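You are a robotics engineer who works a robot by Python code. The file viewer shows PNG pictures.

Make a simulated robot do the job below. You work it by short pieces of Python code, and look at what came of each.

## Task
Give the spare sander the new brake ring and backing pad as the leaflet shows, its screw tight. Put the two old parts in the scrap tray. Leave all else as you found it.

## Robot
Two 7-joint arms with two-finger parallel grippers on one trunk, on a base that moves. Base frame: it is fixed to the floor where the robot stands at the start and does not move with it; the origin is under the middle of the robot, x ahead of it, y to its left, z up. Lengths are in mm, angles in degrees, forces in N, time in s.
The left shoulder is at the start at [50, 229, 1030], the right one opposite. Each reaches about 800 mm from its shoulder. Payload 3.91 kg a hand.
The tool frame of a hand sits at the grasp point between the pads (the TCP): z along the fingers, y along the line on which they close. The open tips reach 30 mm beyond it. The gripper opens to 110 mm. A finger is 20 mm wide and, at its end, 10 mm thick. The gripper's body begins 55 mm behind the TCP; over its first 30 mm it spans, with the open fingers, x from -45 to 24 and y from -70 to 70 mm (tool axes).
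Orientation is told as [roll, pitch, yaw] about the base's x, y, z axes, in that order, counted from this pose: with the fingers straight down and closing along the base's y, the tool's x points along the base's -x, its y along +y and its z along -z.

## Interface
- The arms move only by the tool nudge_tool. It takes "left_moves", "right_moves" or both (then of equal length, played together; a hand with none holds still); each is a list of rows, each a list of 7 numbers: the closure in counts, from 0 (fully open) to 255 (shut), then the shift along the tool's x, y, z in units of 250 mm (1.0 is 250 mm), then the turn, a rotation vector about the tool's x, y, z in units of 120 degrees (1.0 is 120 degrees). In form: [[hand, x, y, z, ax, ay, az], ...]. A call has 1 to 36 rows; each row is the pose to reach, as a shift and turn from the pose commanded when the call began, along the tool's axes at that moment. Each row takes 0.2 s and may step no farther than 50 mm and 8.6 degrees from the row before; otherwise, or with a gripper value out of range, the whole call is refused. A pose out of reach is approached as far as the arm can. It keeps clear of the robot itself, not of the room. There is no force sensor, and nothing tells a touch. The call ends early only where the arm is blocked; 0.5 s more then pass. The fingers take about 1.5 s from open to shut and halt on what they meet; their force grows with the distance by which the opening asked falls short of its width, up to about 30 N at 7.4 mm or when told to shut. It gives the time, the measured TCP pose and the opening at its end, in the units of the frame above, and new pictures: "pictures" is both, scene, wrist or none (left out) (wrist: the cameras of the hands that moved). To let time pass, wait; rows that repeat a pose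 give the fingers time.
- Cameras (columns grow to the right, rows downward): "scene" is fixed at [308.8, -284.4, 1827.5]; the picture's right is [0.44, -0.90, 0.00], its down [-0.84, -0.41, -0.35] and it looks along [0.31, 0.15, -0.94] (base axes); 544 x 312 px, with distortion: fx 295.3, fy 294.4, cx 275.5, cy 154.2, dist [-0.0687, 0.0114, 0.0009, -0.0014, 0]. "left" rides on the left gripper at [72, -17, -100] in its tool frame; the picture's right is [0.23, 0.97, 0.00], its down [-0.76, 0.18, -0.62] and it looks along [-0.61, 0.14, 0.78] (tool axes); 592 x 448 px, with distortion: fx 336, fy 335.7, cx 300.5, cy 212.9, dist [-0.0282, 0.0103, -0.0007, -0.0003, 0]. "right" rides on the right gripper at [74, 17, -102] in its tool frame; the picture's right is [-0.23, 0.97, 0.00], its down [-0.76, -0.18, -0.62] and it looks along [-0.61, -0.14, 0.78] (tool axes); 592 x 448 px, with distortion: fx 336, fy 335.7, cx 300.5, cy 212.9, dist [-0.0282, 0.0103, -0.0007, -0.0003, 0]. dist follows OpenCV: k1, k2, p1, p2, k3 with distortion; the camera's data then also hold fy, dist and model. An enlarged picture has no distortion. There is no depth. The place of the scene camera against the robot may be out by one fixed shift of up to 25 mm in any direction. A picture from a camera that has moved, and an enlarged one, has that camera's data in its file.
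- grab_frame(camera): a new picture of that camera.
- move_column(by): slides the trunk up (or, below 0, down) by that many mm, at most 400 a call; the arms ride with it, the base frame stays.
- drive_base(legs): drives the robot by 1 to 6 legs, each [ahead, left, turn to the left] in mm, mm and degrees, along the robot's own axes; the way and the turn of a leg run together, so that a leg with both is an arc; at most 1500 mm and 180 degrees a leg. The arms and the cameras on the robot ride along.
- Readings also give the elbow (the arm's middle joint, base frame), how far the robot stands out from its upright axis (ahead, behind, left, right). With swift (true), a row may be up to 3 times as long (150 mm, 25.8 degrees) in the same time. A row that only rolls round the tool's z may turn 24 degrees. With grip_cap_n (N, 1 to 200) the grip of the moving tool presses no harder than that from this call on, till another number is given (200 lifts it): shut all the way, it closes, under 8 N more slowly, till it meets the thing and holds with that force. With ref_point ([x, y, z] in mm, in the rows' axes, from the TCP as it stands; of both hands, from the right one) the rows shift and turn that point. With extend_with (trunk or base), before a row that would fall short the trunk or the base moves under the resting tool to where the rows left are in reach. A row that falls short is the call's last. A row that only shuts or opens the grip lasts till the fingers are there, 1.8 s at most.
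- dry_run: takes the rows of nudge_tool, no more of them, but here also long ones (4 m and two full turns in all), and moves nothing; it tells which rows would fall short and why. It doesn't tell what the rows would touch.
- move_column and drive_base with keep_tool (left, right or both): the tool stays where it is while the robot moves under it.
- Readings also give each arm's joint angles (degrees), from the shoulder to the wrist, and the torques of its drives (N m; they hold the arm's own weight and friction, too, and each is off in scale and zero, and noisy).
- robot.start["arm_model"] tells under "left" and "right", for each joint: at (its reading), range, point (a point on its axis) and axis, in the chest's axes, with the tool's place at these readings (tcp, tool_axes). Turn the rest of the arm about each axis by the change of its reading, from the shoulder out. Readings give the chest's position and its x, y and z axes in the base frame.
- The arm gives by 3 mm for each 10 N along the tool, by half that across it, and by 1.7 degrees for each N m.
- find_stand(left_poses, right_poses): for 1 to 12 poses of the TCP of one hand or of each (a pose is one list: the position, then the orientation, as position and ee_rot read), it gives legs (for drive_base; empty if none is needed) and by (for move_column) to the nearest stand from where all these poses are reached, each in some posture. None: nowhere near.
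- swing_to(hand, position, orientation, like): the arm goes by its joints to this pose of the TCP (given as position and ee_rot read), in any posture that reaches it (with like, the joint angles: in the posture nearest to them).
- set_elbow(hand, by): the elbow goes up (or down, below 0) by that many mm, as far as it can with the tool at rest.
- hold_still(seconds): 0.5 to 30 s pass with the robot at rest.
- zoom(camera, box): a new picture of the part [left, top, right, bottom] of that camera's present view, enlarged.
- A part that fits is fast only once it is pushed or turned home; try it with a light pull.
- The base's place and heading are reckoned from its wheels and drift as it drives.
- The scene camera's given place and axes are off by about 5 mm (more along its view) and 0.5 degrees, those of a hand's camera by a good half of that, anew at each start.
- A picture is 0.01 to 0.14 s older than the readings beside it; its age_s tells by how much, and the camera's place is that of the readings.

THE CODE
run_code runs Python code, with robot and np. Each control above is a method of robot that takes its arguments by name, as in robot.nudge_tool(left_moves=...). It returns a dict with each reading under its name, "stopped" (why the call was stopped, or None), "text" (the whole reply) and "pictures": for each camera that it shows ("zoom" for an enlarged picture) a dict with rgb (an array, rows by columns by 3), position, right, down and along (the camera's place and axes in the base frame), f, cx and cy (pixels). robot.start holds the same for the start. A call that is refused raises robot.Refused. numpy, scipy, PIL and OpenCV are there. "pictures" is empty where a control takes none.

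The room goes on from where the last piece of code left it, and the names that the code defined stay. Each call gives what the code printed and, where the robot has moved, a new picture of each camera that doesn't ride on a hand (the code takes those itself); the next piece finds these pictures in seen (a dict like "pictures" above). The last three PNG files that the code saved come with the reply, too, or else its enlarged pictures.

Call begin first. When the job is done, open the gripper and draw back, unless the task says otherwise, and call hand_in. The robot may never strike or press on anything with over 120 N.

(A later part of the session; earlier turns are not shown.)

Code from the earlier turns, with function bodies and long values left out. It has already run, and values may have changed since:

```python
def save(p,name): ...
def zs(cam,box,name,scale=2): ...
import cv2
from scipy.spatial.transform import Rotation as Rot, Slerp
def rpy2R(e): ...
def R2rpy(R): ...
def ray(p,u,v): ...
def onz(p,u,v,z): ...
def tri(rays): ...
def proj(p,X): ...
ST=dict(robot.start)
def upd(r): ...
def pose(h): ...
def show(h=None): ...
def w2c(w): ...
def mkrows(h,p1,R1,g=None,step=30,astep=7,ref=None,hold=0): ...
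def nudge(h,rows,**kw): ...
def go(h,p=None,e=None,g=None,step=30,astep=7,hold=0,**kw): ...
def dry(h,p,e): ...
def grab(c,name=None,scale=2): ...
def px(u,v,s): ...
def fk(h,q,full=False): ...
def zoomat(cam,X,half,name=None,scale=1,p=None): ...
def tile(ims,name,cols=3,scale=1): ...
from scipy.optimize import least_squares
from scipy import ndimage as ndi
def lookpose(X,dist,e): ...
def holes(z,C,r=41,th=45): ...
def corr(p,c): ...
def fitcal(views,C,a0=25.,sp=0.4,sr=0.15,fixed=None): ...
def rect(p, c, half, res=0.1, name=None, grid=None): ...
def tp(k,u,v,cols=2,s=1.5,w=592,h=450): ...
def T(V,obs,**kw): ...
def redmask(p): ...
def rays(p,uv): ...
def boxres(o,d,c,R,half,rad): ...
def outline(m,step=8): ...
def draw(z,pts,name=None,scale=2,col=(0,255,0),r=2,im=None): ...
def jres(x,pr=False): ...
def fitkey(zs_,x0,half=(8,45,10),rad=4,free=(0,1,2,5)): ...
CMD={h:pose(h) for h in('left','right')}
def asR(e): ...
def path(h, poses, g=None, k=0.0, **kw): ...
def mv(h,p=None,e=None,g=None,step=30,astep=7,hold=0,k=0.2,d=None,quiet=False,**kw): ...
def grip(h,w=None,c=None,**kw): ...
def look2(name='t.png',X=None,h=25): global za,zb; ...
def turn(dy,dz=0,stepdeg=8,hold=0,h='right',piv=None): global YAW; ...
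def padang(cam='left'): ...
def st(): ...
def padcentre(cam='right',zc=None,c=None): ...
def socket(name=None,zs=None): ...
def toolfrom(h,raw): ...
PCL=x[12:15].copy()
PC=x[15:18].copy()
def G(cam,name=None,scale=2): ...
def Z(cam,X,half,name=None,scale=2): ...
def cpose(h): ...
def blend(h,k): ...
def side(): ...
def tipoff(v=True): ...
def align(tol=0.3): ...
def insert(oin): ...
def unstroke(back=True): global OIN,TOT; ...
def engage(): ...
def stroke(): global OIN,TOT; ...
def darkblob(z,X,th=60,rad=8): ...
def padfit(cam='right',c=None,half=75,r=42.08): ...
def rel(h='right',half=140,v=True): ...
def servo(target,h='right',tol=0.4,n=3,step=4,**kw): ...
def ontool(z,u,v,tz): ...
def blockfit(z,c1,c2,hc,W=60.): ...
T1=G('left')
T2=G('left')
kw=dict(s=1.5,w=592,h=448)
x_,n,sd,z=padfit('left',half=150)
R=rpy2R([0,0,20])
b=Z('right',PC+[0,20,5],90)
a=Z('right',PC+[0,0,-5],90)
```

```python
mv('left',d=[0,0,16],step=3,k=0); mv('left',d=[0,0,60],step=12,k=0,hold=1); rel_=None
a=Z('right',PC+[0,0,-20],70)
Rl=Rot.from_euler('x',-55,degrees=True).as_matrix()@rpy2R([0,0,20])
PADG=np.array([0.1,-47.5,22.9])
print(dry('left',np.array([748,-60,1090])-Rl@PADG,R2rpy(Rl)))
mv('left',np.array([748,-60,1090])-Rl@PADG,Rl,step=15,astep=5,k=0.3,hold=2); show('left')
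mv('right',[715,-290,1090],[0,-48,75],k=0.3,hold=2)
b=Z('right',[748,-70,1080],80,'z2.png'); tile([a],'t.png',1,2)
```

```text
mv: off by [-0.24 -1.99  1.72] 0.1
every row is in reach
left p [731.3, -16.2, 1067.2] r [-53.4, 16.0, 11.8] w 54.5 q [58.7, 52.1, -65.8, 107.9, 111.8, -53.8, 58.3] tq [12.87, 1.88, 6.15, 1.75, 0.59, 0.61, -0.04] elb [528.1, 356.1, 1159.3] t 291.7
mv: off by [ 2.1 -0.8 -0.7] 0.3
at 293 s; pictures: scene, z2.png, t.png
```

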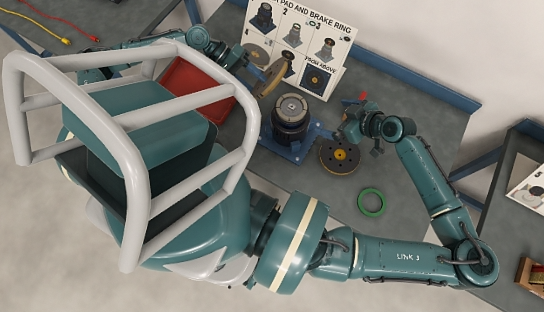

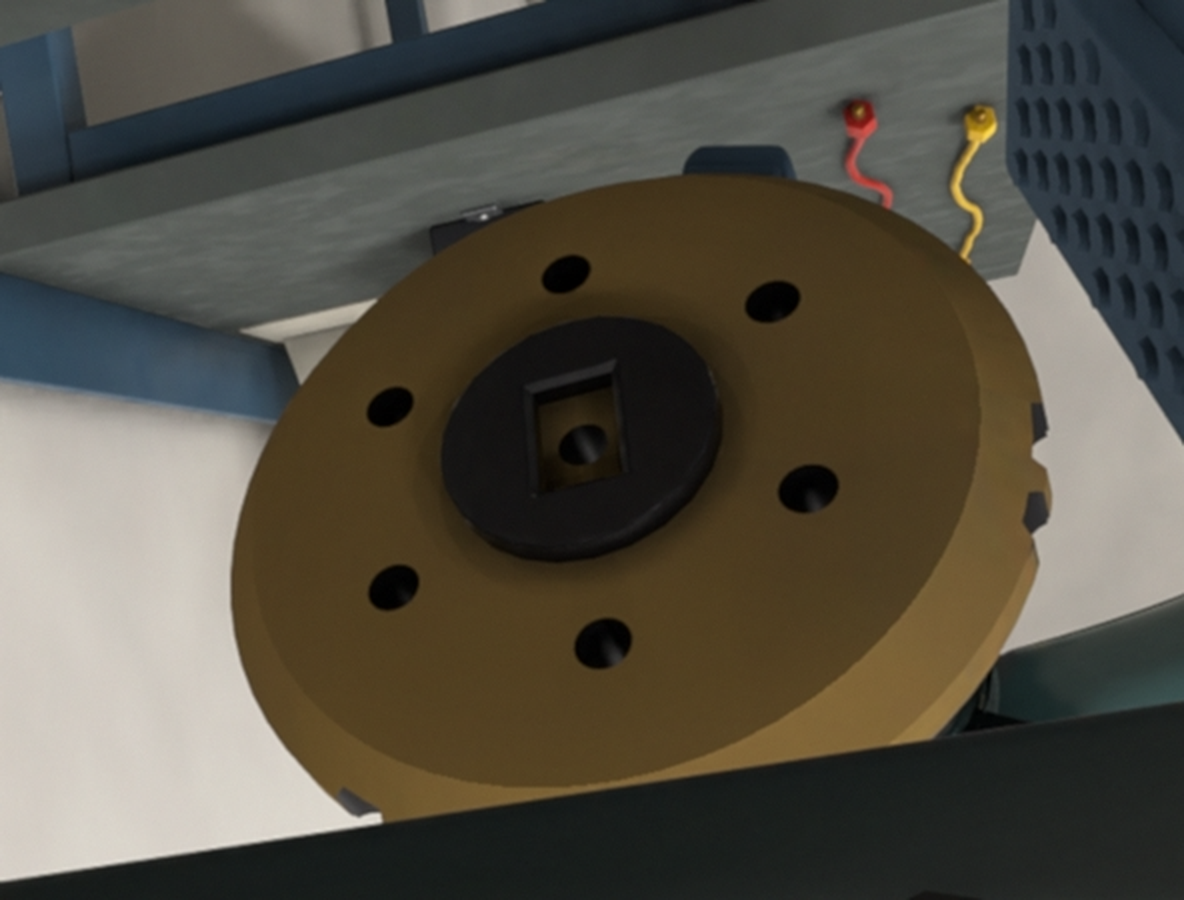

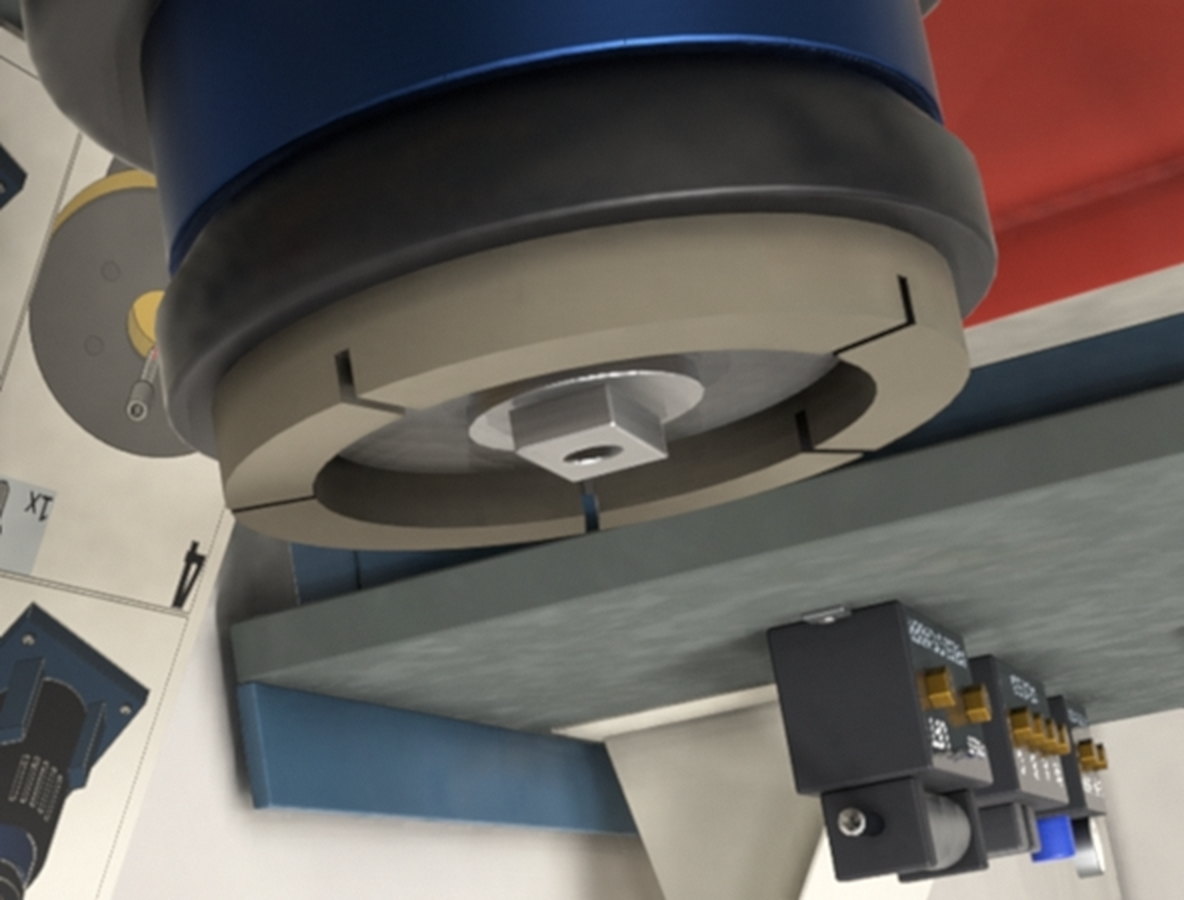

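```python
pl,Rl_=cpose('left')
def inframe(z,u,v,p,R,tz):
    o,d=ray(z,u,v); o=R.T@(o-p); d=R.T@d; return o+d*(tz-o[2])/d[2]
hs=[(566,274),(772,301),(808,488),(603,643),(394,587),(389,406)]
for t in (16,18,20,22):
    P=np.array([inframe(b,*px(*h,2),pl,Rl_,22.9+t) for h in hs]); c=P.mean(0); print(t,c,np.linalg.norm(P-c,axis=1).mean(),np.degrees(np.arctan2(P[:,1]-c[1],P[:,0]-c[0])))
for t in (24,26,28):
    P=np.array([inframe(b,*px(*h,2),pl,Rl_,22.9+t) for h in [(524,387),(616,359),(628,471),(532,501)]]); c=P.mean(0); print(t,c,np.linalg.norm(P-np.roll(P,1,0),axis=1),np.degrees(np.arctan2(*(P[2]-P[1])[1::-1])))
    print('  hub',[np.linalg.norm(inframe(b,*px(*h,2),pl,Rl_,22.9+t)-c) for h in [(442,460),(716,405),(600,317)]])
mv('left',[735,40,1110],[0,0,10],step=15,astep=5,k=0.3)
```

```text
16 [ -0.46 -44.63  38.9 ] 42.90730132682251 [ 113.89   53.92   -6.1   -65.97 -126.01  173.83]
18 [  0.67 -45.96  40.9 ] 42.57644578069928 [ 113.89   53.92   -6.1   -65.97 -126.01  173.83]
20 [  1.8  -47.28  42.9 ] 42.245590234576035 [ 113.89   53.92   -6.1   -65.97 -126.01  173.83]
22 [  2.93 -48.61  44.9 ] 41.91473468845282 [ 113.89   53.92   -6.1   -65.97 -126.01  173.83]
24 [  1.34 -46.77  46.9 ] [26.21 17.34 25.61 17.3 ] -66.51496887214743
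  hub [np.float64(24.908773912033105), np.float64(25.0484056389452), np.float64(25.2415102624439)]
26 [  2.49 -48.12  48.9 ] [26.   17.2  25.41 17.16] -66.51496887214745
  hub [np.float64(24.710591198782158), np.float64(24.84911196798141), np.float64(25.040680185137447)]
28 [  3.64 -49.47  50.9 ] [25.79 17.06 25.2  17.03] -66.5149688721475
  hub [np.float64(24.512408485531214), np.float64(24.649818297017617), np.float64(24.839850107830983)]
at 296 s; pictures: scene
```

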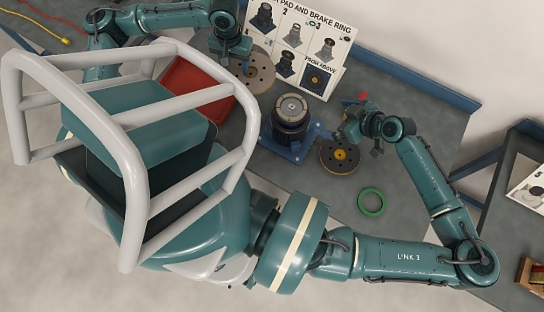

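```python
mv('left',[750,247,1100],[0,0,0],k=0.3)
mv('left',[754,247,870],[0,0,0],k=0.3,step=25)
mv('left',[754,247,838],[0,0,0],k=0,step=8,hold=2); show('left'); print(cpose('left')[0])
for i in range(4):
    mv('left',d=[0,0,-2.5],k=0,hold=3,quiet=True); print(CMD['left'][0],cpose('left')[0],ST['left_position'],ST['left_joint torques'])
G('left','l.png')
```

```text
mv: off by [ 0.3 -1.9  1. ] 0.2
left p [753.4, 246.5, 838.2] r [-0.1, 0.0, -0.3] w 54.5 q [61.5, 55.1, -92.0, 83.3, 75.7, -63.3, 31.2] tq [13.89, 2.96, 4.91, 1.1, 0.04, 0.05, -0.01] elb [517.7, 369.5, 1166.7] t 301.5
[753.68 246.52 838.44]
[754.  247.  835.5] [754.59 247.68 834.86] [753.7, 246.9, 835.7] [13.99, 2.9, 4.76, 0.93, 0.06, 0.07, -0.04]
[754. 247. 833.] [754.19 247.09 834.12] [754.5, 247.9, 833.4] [13.85, 2.81, 4.99, 1.23, 0.03, 0.05, 0.0]
[754.  247.  830.5] [753.97 246.46 832.32] [754.8, 245.5, 832.5] [11.6, 2.26, 3.89, 1.01, 0.07, 0.14, 0.01]
[754. 247. 828.] [753.95 246.56 832.25] [754.8, 245.5, 832.4] [9.6, 1.77, 2.94, 1.32, 0.11, 0.28, 0.03]
at 305 s; pictures: scene, l.png
```

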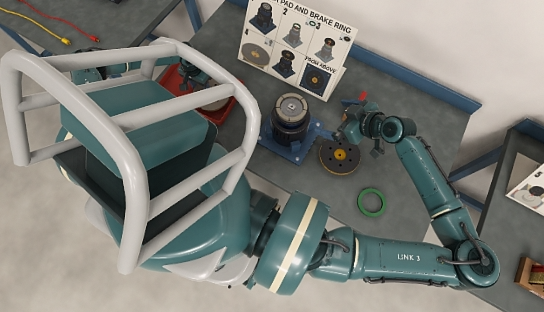

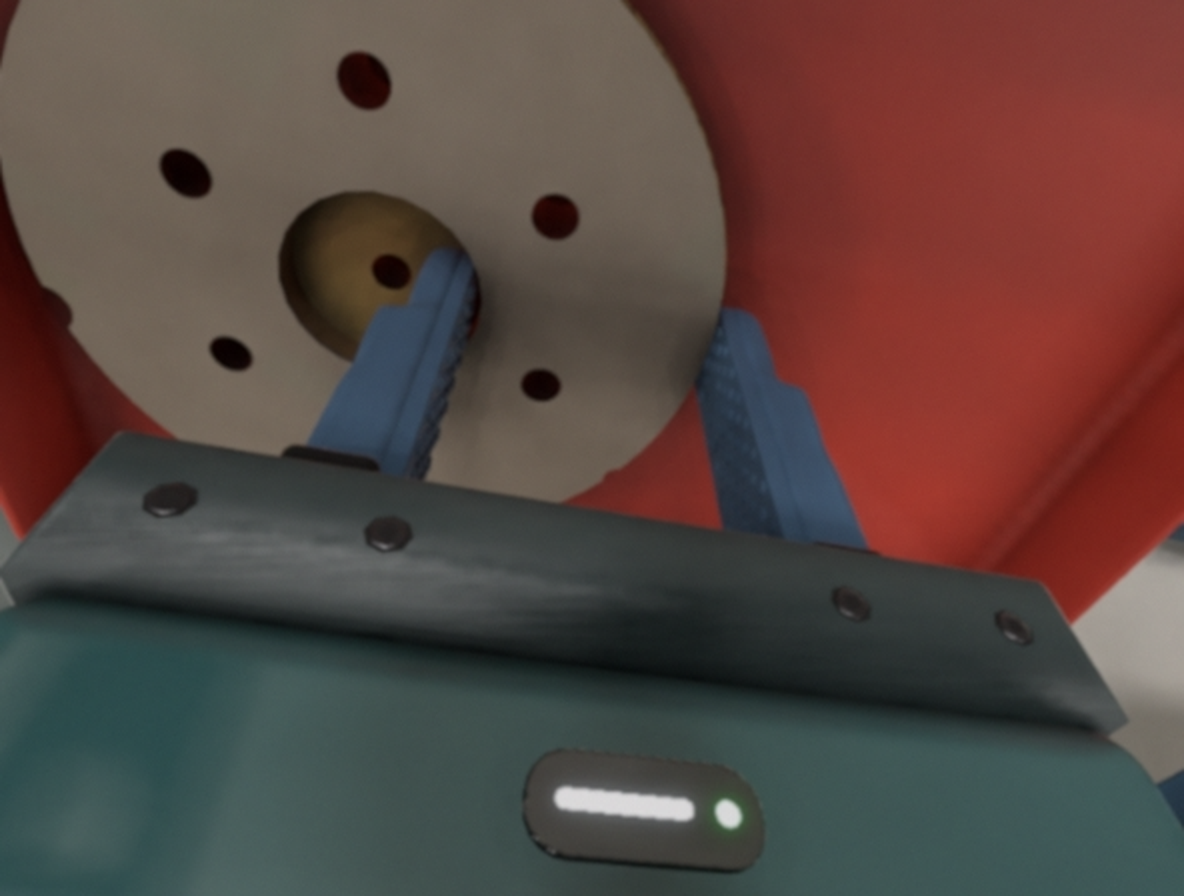

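```python
mv('left',d=[0,0,4],k=0,hold=1,quiet=True); grip('left',w=68)
mv('left',d=[0,0,40],step=10,k=0.3); a=G('left')
mv('left',[745,200,1080],[0,0,0],k=0.3); grip('left',c=0)
mv('left',[745,-143,1080],[0,0,0],k=0.3,hold=3)
SV=[Z('left',PCL+[0,0,-20],110,'z1.png')]; SV.append(Z('right',PC+[0,0,-25],70,'z2.png')); tile([a],'t.png',1,1.5)
```

```text
left width 68.1
mv: off by [-0.7 -1.4  1.6] 0.3
left width 109.7
mv: off by [-1.  -1.8  0.6] 0.2
at 314 s; pictures: scene, z1.png, z2.png, t.png
```

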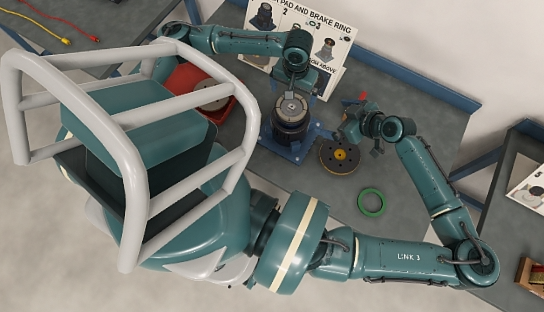

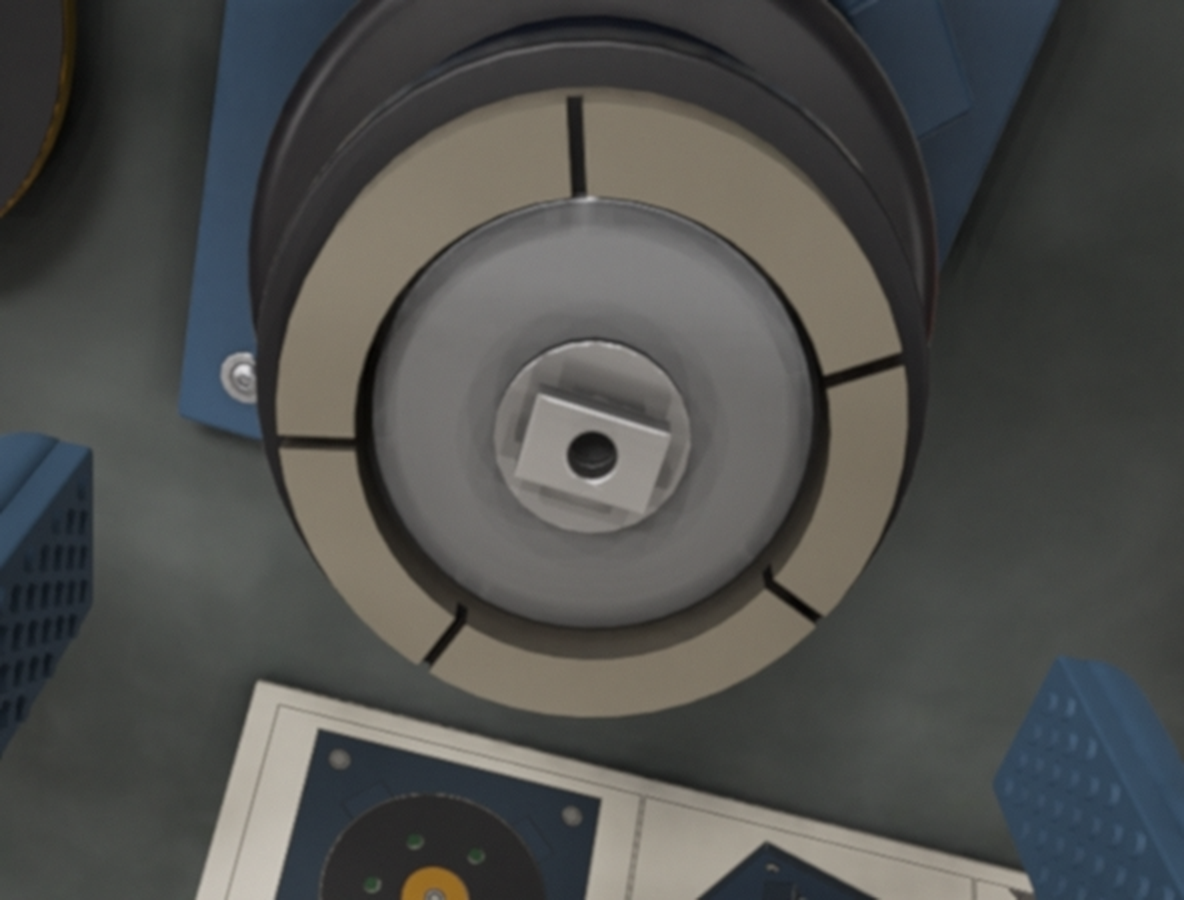

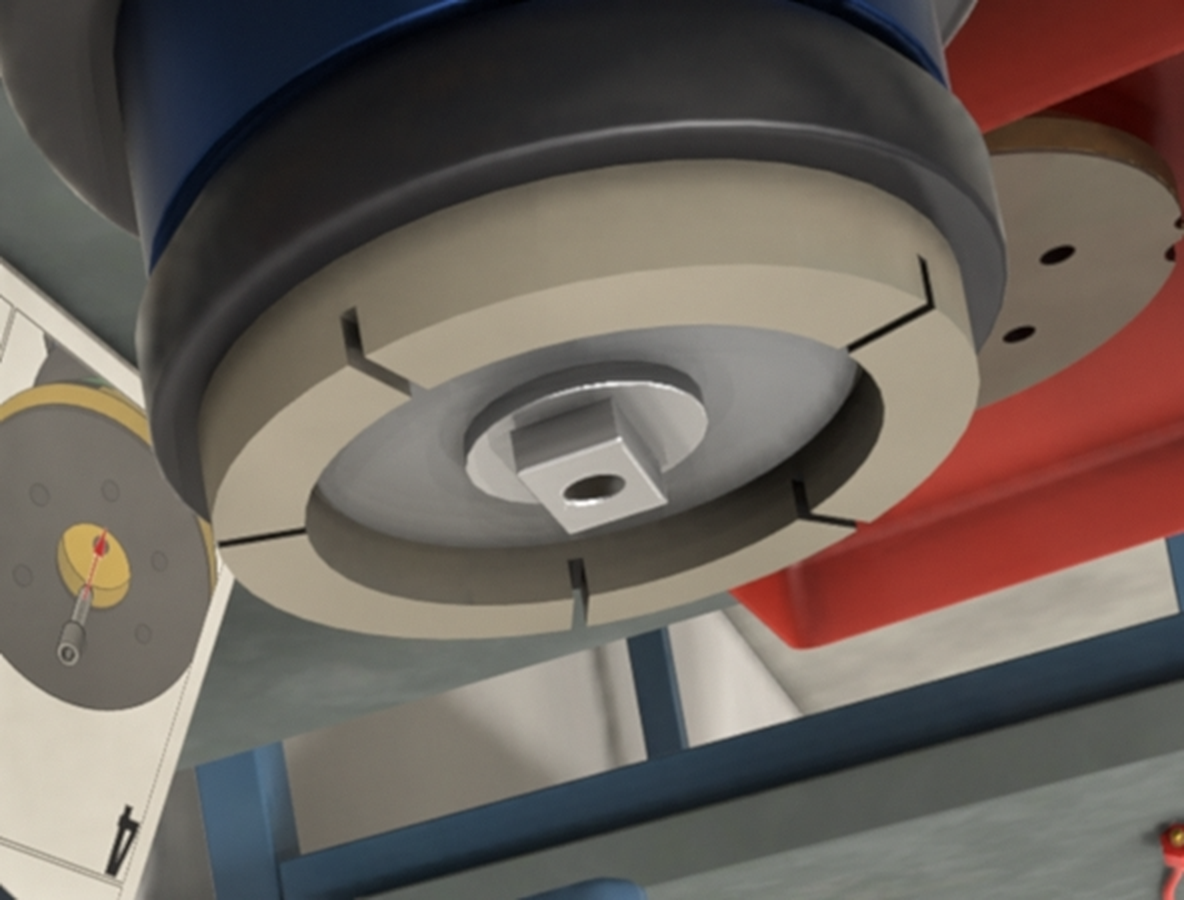

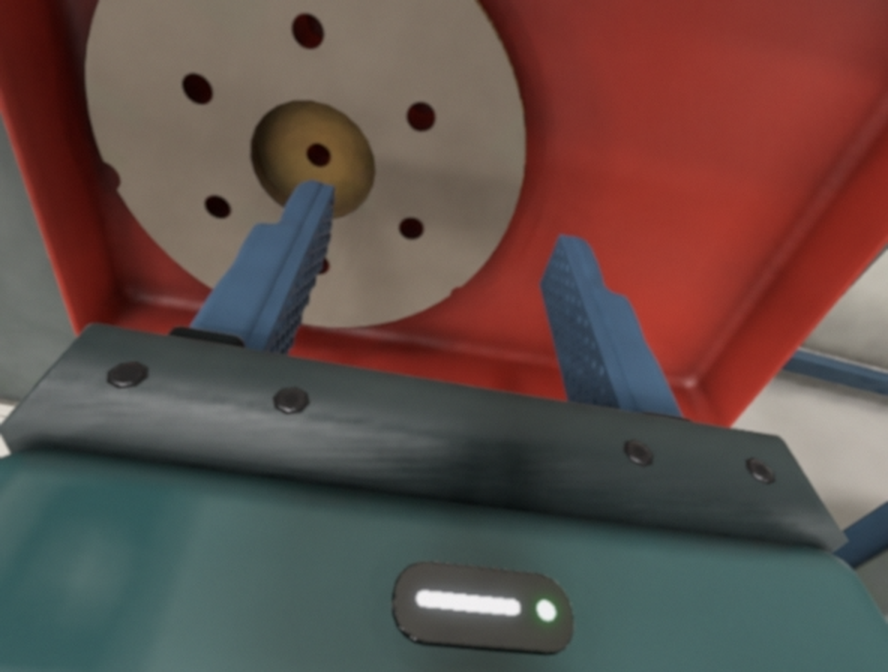

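```python
def T2_(a,b,V=None):
    V=V or SV; X,e=tri([ray(V[0],*px(*a,2)),ray(V[1],*px(*b,2))]); print(X,np.round(e,2)); return X
Ps=np.array([T2_(a,b) for a,b in [((539,394),(621,438)),((671,433),(668,500)),((645,515),(572,533)),((515,477),(519,471))]])
print(Ps.mean(0),np.linalg.norm(Ps-np.roll(Ps,1,0),axis=1),np.degrees(np.arctan2(*(Ps[1]+Ps[2]-Ps[0]-Ps[3])[1::-1])))
T2_((592,454),(594,487))
print('ring');T2_((579,196),(848,348));T2_((574,96),(930,303));T2_((356,442),(419,392));T2_((279,442),(356,360)); T2_((902,360),(858,524))
def circ(z,pts,zz,s=2):
    P=np.array([onz(z,*px(*q,s),zz)[:2] for q in pts]); r=least_squares(lambda x:np.linalg.norm(P-x[:2],axis=1)-x[2],[*P.mean(0),30]); print(zz,r.x,np.std(r.fun).round(2)); return r.x
circ(SV[0],[(574,96),(279,442),(427,667),(590,717),(820,620),(908,420)],984)
circ(SV[0],[(579,196),(356,442),(464,620),(590,660),(768,582),(829,420)],984)
for zz in (972,976): circ(SV[0],[(590,198),(373,420),(590,629),(814,420)],zz)
circ(SV[0],[(590,341),(496,437),(592,533),(690,437)],979)
rect(SV[0],np.r_[PCL[:2],984],60,0.14,'z1.png',grid=10)
```

```text
[ 741.97 -152.12  981.88] [0.21 0.21]
[ 743.22 -130.5   982.06] [0.17 0.17]
[ 757.37 -131.02  982.27] [0.29 0.29]
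[ 755.91 -153.09  981.88] [0.4 0.4]
[ 749.62 -141.68  982.02] [13.97 21.65 14.16 22.12] 86.44756391172051
[ 749.58 -141.9   982.02] [0.08 0.08]
ring
[ 712.57 -152.37  981.2 ] [0.61 0.61]
[ 701.09 -155.9   981.06] [0.06 0.06]
[ 757.   -178.98  980.84] [0.12 0.12]
[ 759.45 -190.85  981.07] [0.14 0.14]
[724.4  -98.72 980.97] [0.05 0.05]
984 [ 748.24 -142.02   49.54] 0.25
984 [ 748.62 -142.03   37.39] 0.2
972 [ 750.41 -141.4    36.46] 0.03
976 [ 748.88 -141.77   35.79] 0.03
979 [ 748.76 -141.93   15.79] 0.14
at 314 s; pictures: z1.png
```

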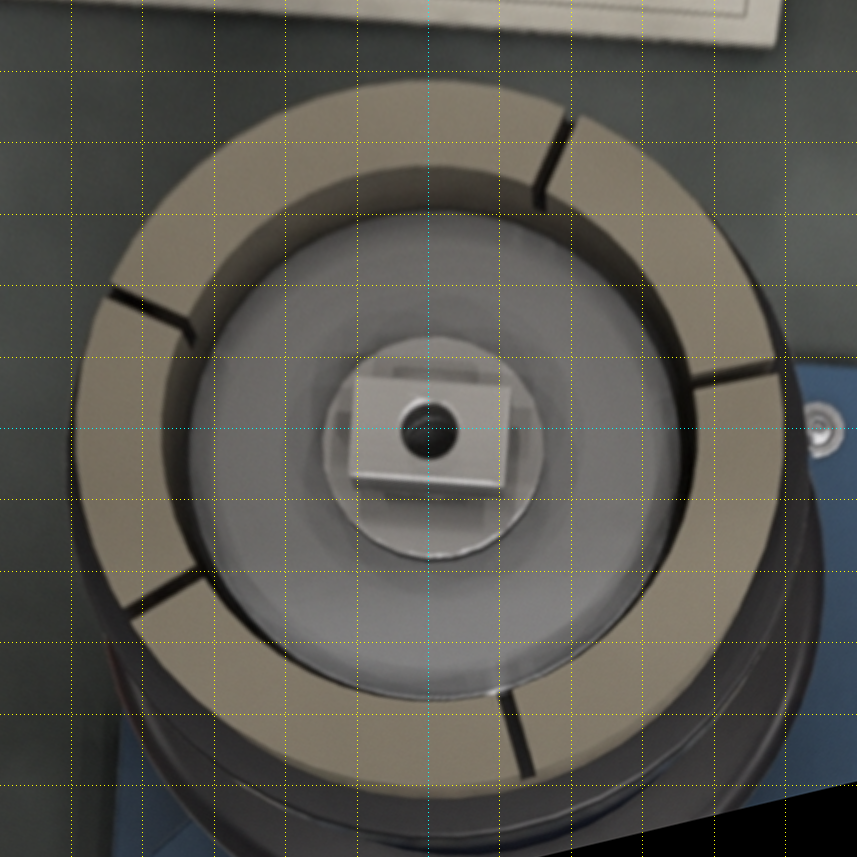

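```python
SP=np.array([749.5,-141.9,982.])
mv('left',[SP[0],SP[1],1020],[0,0,0],k=0.5,hold=3,step=15)
z=Z('left',SP,120); p,R=z['tool']; print(p)
a=np.radians(np.arange(0,360,15)); ringpts=lambda c,r: np.array(c)+r*np.stack([np.cos(a_:=np.radians(np.arange(0,360,10))),np.sin(a_),0*a_],1)
draw(z,np.vstack([ringpts([*SP[:2],981],50),ringpts([*p[:2],981],38)]),'z1.png')
```

```text
[ 749.35 -143.12 1018.9 ]
at 315 s; pictures: scene, z1.png
```

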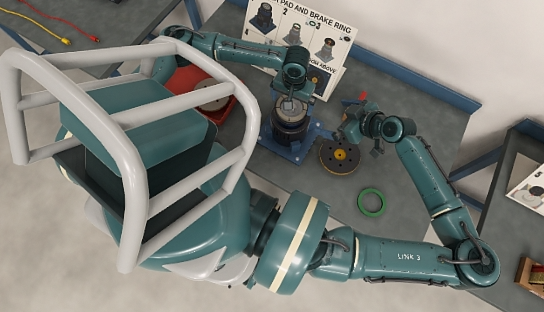

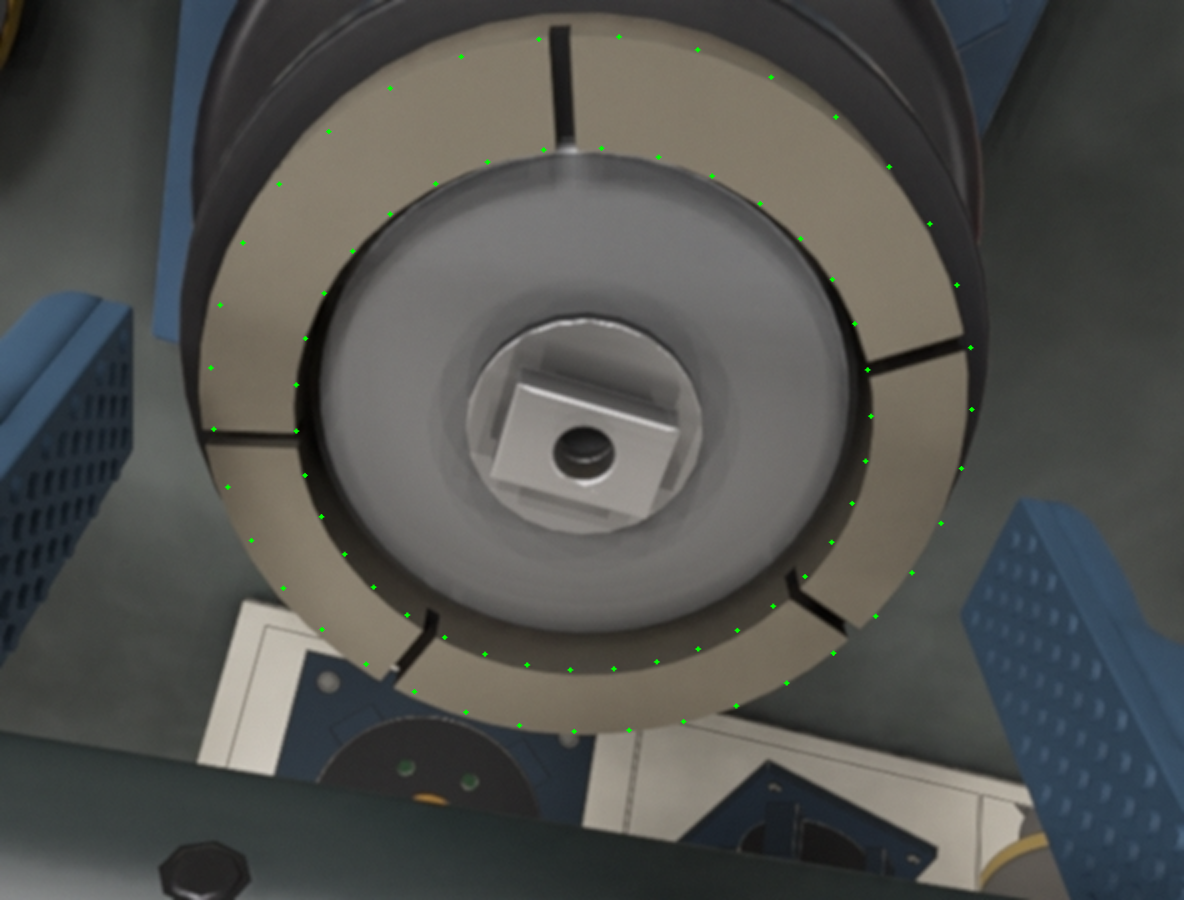

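```python
mv('left',d=[0,0,-16.5],k=0,step=5,hold=2); show('left')
grip('left',w=103); grip('left',c=255,grip_cap_n=20); upd(robot.hold_still(seconds=0.5)); show('left')
a=Z('right',PC+[0,0,-25],80)
mv('left',d=[0,0,4],k=0,step=1.5,hold=3); show('left')
b=Z('right',PC+[0,0,-25],80); tile([a,b],'t.png',2,1.5)
```

```text
left p [748.7, -141.9, 1002.9] r [0.1, 0.1, 0.1] w 109.7 q [79.8, 6.4, -89.7, 81.9, 80.1, -87.9, 75.5] tq [16.76, -0.34, 5.17, 1.03, 0.01, 0.06, 0.02] elb [654.0, 143.4, 1208.5] t 316.6
left width 102.9
left width 98.9
left p [748.7, -141.9, 1002.9] r [0.2, 0.1, 0.1] w 98.9 q [79.8, 6.4, -89.7, 81.9, 80.1, -87.9, 75.5] tq [16.57, -0.57, 5.08, 0.91, 0.0, 0.03, -0.01] elb [654.0, 143.4, 1208.5] t 318.5
left p [748.3, -142.0, 1006.6] r [0.2, 0.1, 0.1] w 98.9 q [80.2, 6.4, -89.3, 82.2, 80.4, -88.3, 75.6] tq [16.51, -0.42, 5.49, 0.97, 0.01, 0.03, -0.01] elb [651.1, 141.2, 1210.4] t 319.8
at 320 s; pictures: scene, t.png
```

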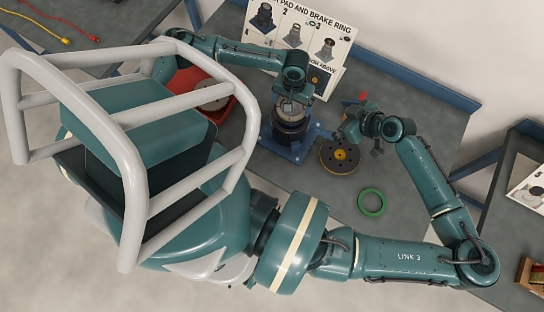

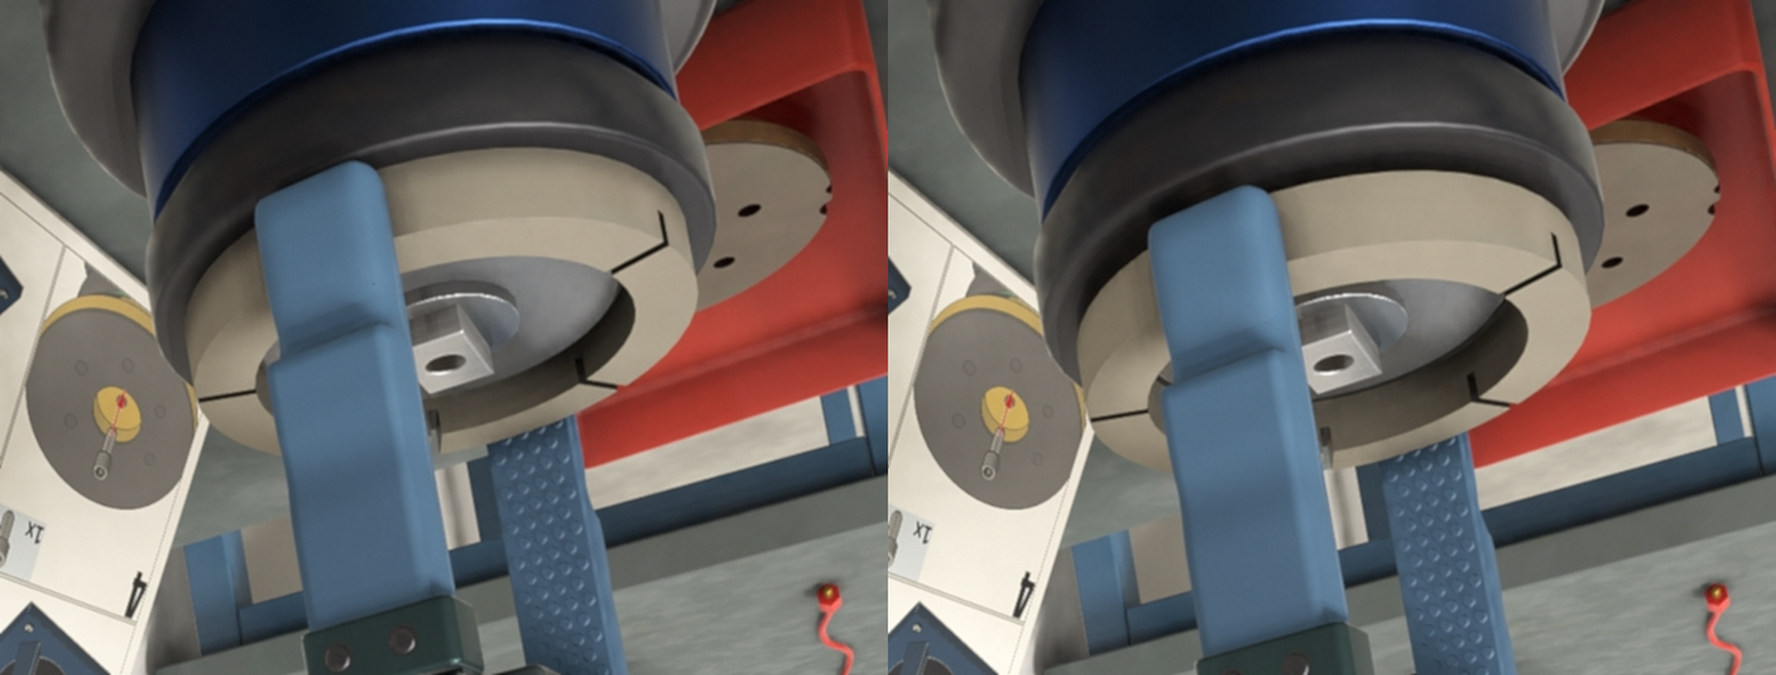

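```python
mv('left',d=[0,0,16],k=0,step=4); mv('left',d=[0,0,35],k=0,step=12,hold=1)
BARE=Z('right',PC+[0,0,-25],70,'z1.png')
mv('left',[750,150,1050],[0,0,-30],k=0.3)
mv('left',[754,342,980],[0,0,-90],k=0.3)
mv('left',[754,342,850],[0,0,-90],k=0.4,step=20,hold=2); show('left'); G('left','l.png')
```

```text
mv: off by [ 1.   1.9 -0.4] 0.1
left p [755.8, 342.3, 850.4] r [0.0, 0.1, -90.0] w 98.9 q [60.2, 60.8, -89.0, 73.7, 82.3, -61.9, -75.5] tq [13.06, 3.91, 4.48, 0.8, -0.07, -0.03, 0.03] elb [491.5, 385.5, 1183.0] t 328.7
at 329 s; pictures: scene, z1.png, l.png
```

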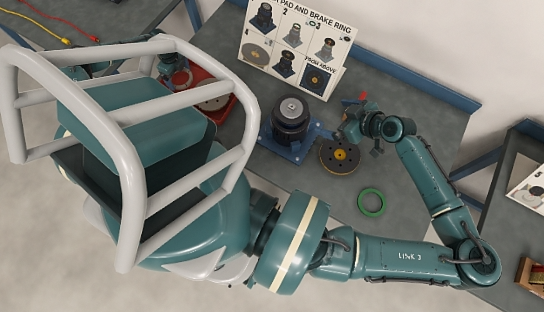

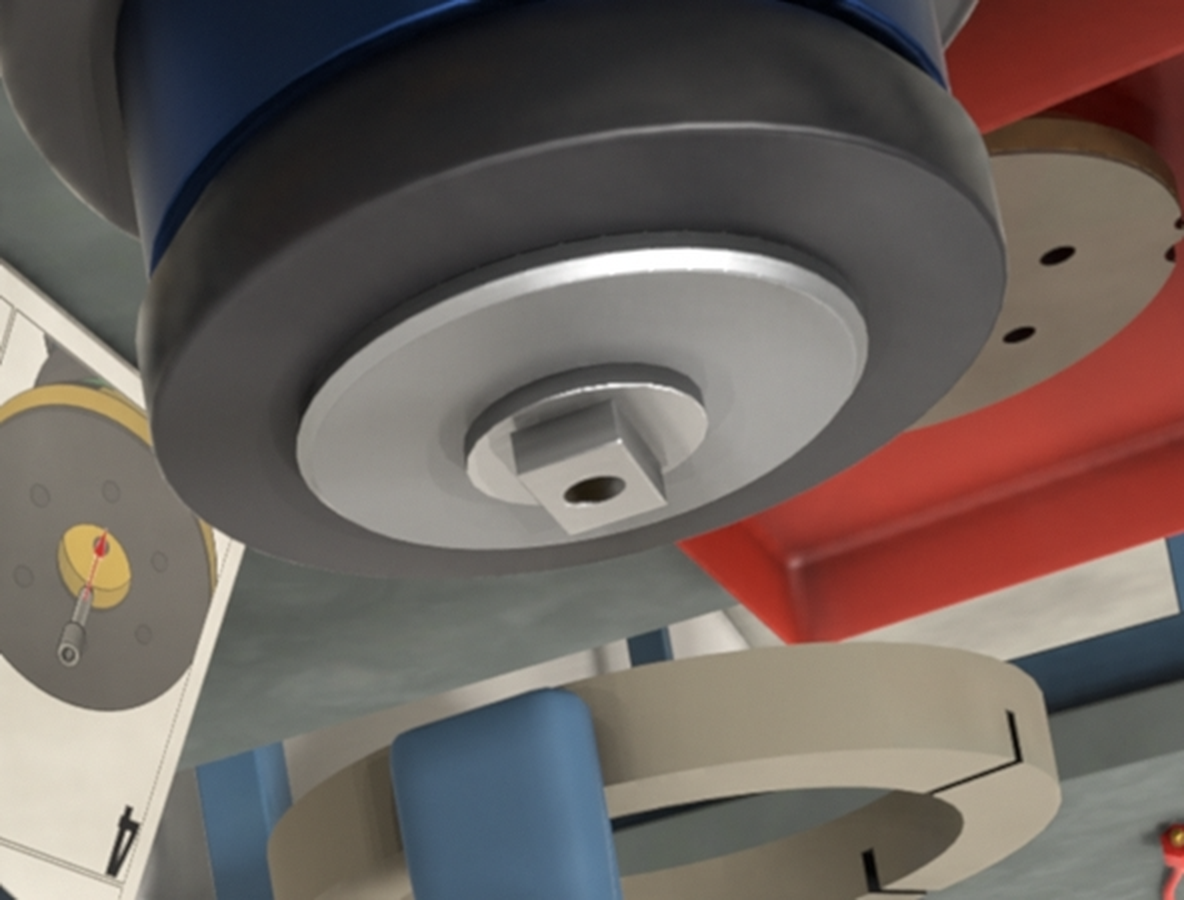

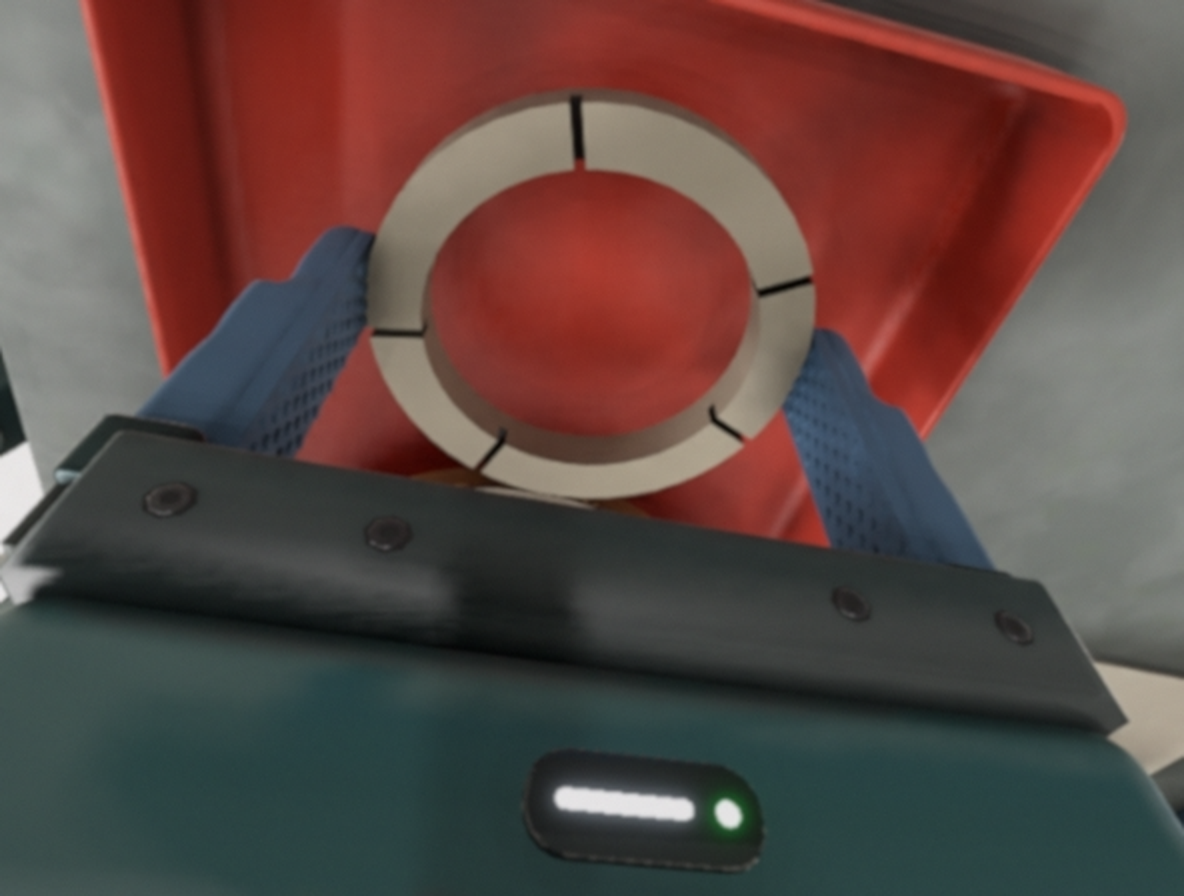

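```python
mv('left',[754,342,825],k=0,step=8,hold=2)
t0=ST['left_joint torques'][0]
for i in range(6):
    mv('left',d=[0,0,-2],k=0,hold=3,quiet=True); zc=cpose('left')[0]; print(CMD['left'][0],zc,ST['left_position'],ST['left_joint torques'])
    if ST['left_joint torques'][0]<t0-1.5: break
mv('left',d=[0,0,1.5],k=0,hold=1,quiet=True)
grip('left',c=0,grip_cap_n=200)
mv('left',d=[0,0,60],step=12,k=0.3)
mv('left',[750,290,1000],[0,0,-60],k=0.3,hold=2); G('left','l.png')
```

```text
[754. 342. 823.] [754.2  341.32 823.69] [754.2, 341.4, 823.5] [13.03, 3.86, 4.12, 0.76, -0.01, 0.03, 0.0]
[754. 342. 821.] [755.08 342.11 822.33] [754.1, 341.6, 822.3] [12.56, 3.7, 4.54, 0.45, -0.01, 0.06, -0.04]
[754. 342. 819.] [754.88 341.25 820.51] [753.4, 340.1, 820.1] [12.87, 4.23, 4.36, 0.27, -0.01, 0.05, 0.01]
[754. 342. 817.] [755.76 341.17 816.83] [754.7, 342.3, 819.1] [12.29, 3.39, 4.28, 0.4, -0.02, 0.03, -0.05]
[754. 342. 815.] [754.88 341.6  816.06] [754.3, 340.7, 816.6] [12.27, 3.76, 3.95, 0.47, 0.02, 0.15, -0.08]
[754. 342. 813.] [755.   341.6  816.06] [754.3, 340.7, 816.6] [10.87, 3.43, 3.39, 0.66, -0.05, 0.22, 0.02]
left width 110.1
mv: off by [-0.2 -0.9  1.9] 0.3
at 340 s; pictures: scene, l.png
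```

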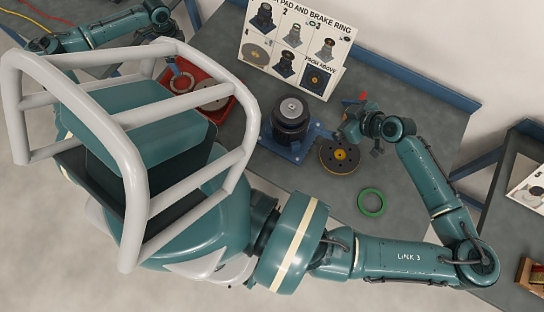

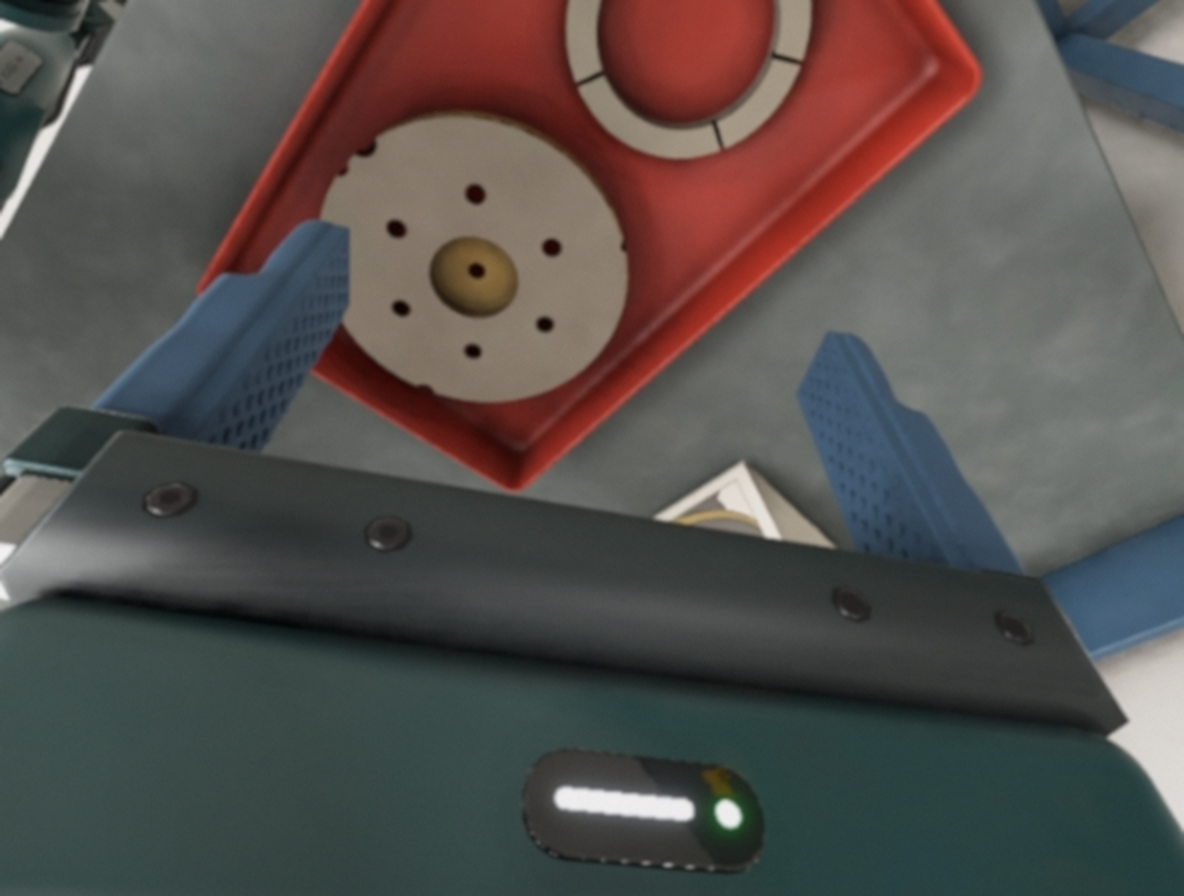

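```python
mv('left',[700,150,1060],[0,-20,-65],k=0.3)
mv('left',[700,0,1035],[0,-40,-70],k=0.3)
mv('right',[660,-450,1020],[0,0,60],k=0.3)
mv('right',[640,-505,900],[0,0,60],k=0.3,hold=3); show('right')
RG=np.array([635,-510,792.])
RV=[Z('right',RG,110)]
mv('right',[635,-510,880],[0,0,-20],k=0.3,hold=3); show('right')
RV.append(Z('right',RG,110)); tile(RV,'t.png',2,1.5)
```

```text
mv: off by [-0.6 -2.5  0.7] 0.4
mv: off by [-2.3 -1.   0.5] 0.4
mv: off by [2.5 0.4 1.1] 0.3
right p [640.9, -505.7, 898.9] r [0.2, -0.1, 59.9] w 110.0 q [69.9, 81.5, -101.7, 111.0, 74.9, -62.0, -26.0] tq [6.31, 3.67, 4.95, 0.7, 0.08, -0.08, 0.06] elb [411.8, -631.3, 1235.7] t 347.4
right p [635.7, -510.2, 879.0] r [0.1, 0.0, -19.9] w 110.0 q [62.6, 81.0, -97.2, 109.2, 73.0, -59.4, 53.5] tq [6.15, 4.69, 4.91, 0.64, 0.17, -0.03, -0.01] elb [411.4, -634.8, 1225.8] t 350.5
at 351 s; pictures: scene, t.png
```

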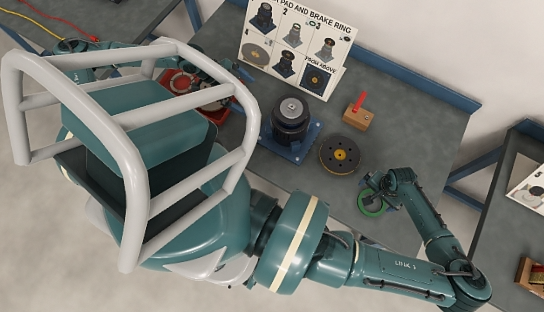

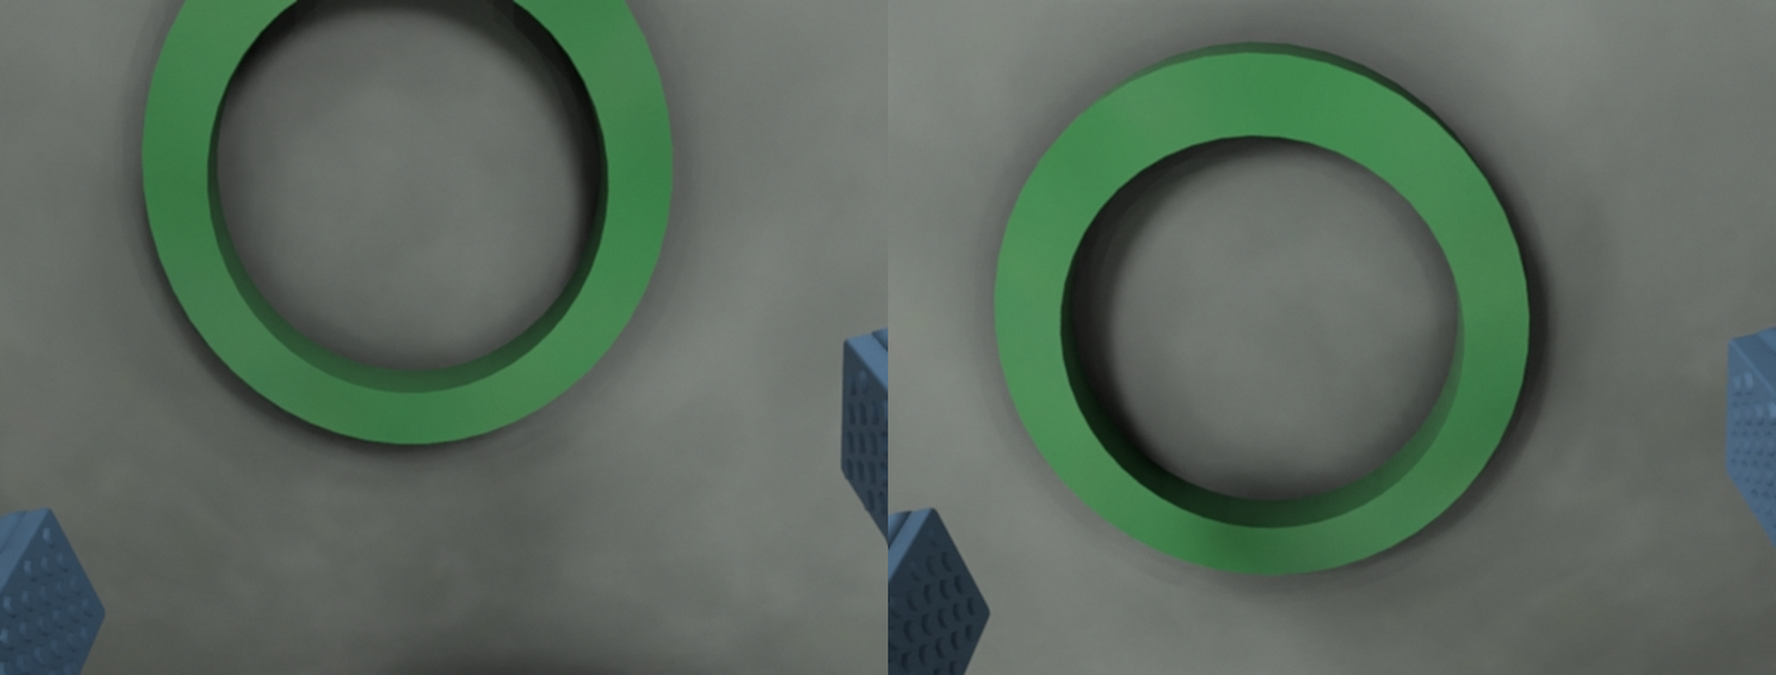

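```python
def edgepts(z,c,r,win=3,ch=None,sign=0,R=np.eye(3),angs=None,minG=4):
    img=z['rgb'].astype(np.float32); img=img.mean(2) if ch is None else ch(img)
    img=cv2.GaussianBlur(img,(0,0),0.8); out=[]; s=np.linspace(-win,win,61); H,W=img.shape
    for a in np.radians(np.arange(0,360,5) if angs is None else angs):
        dr=R@np.array([np.cos(a),np.sin(a),0]); uv=proj(z,c+(r+s)[:,None]*dr)
        if uv.min()<2 or uv[:,0].max()>W-3 or uv[:,1].max()>H-3: continue
        v=ndi.map_coordinates(img,[uv[:,1],uv[:,0]],order=1); g=np.gradient(v)/np.maximum(np.linalg.norm(np.gradient(uv,axis=0),axis=1),1e-6); g=g*sign if sign else np.abs(g)
        g=ndi.gaussian_filter1d(g,1.5); k=int(np.argmax(g))
        if 1<k<59 and g[k]>minG: out.append(uv[k])
    return np.array(out).reshape(-1,2)
def fitcirc(views,c,specs,freer=False,it=(6,2.5,1.2),R=np.eye(3),v=True,fixz=False):
    # specs: list of (r,dz,ch,sign)
    c=np.array(c,float); rr=np.array([s[0] for s in specs],float)
    for win in it:
        E=[(z,j,rays(z,e)) for z in views for j,s in enumerate(specs) if len(e:=edgepts(z,c+R[:,2]*s[1],rr[j],win,s[2],s[3],R))>0]
        def f(x):
            out=[]
            for z,j,(o,d) in E:
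                cc=x[:3]+R[:,2]*specs[j][1]; t=((cc-o)@R[:,2])/(d@R[:,2]); out.append(np.linalg.norm(o+d*t[:,None]-cc,axis=1)-(x[3+j] if freer else rr[j]))
            if fixz: out.append([(x[2]-c[2])*100])
            return np.concatenate(out)
        s=least_squares(f,np.r_[c,rr] if freer else c,loss='cauchy',f_scale=0.15); c=s.x[:3]
        if freer: rr=s.x[3:]
    if v: print('circle',c,rr,'n',len(s.fun),'med',np.median(np.abs(s.fun)).round(3))
    return c
gch=lambda im: im[...,1]-0.5*(im[...,0]+im[...,2])+0.3*im[...,1]
RS=[(50,0,gch,-1),(38,0,gch,1)]
c0=tri([ray(RV[0],*tp(0,408,195)),ray(RV[1],*tp(1,1262,330))])[0]; print(c0)
RG=fitcirc(RV,c0,RS,freer=True); [fitcirc([v],RG,RS) for v in RV]
```

```text
[ 631.59 -522.8   784.81]
circle [ 631.54 -523.23  794.41] [49.77 37.8 ] n 253 med 0.088
circle [ 632.84 -522.48  792.62] [50. 38.] n 110 med 0.04
circle [ 631.8  -523.49  793.46] [50. 38.] n 144 med 0.036
at 351 s; pictures: none, as the robot has not moved
```

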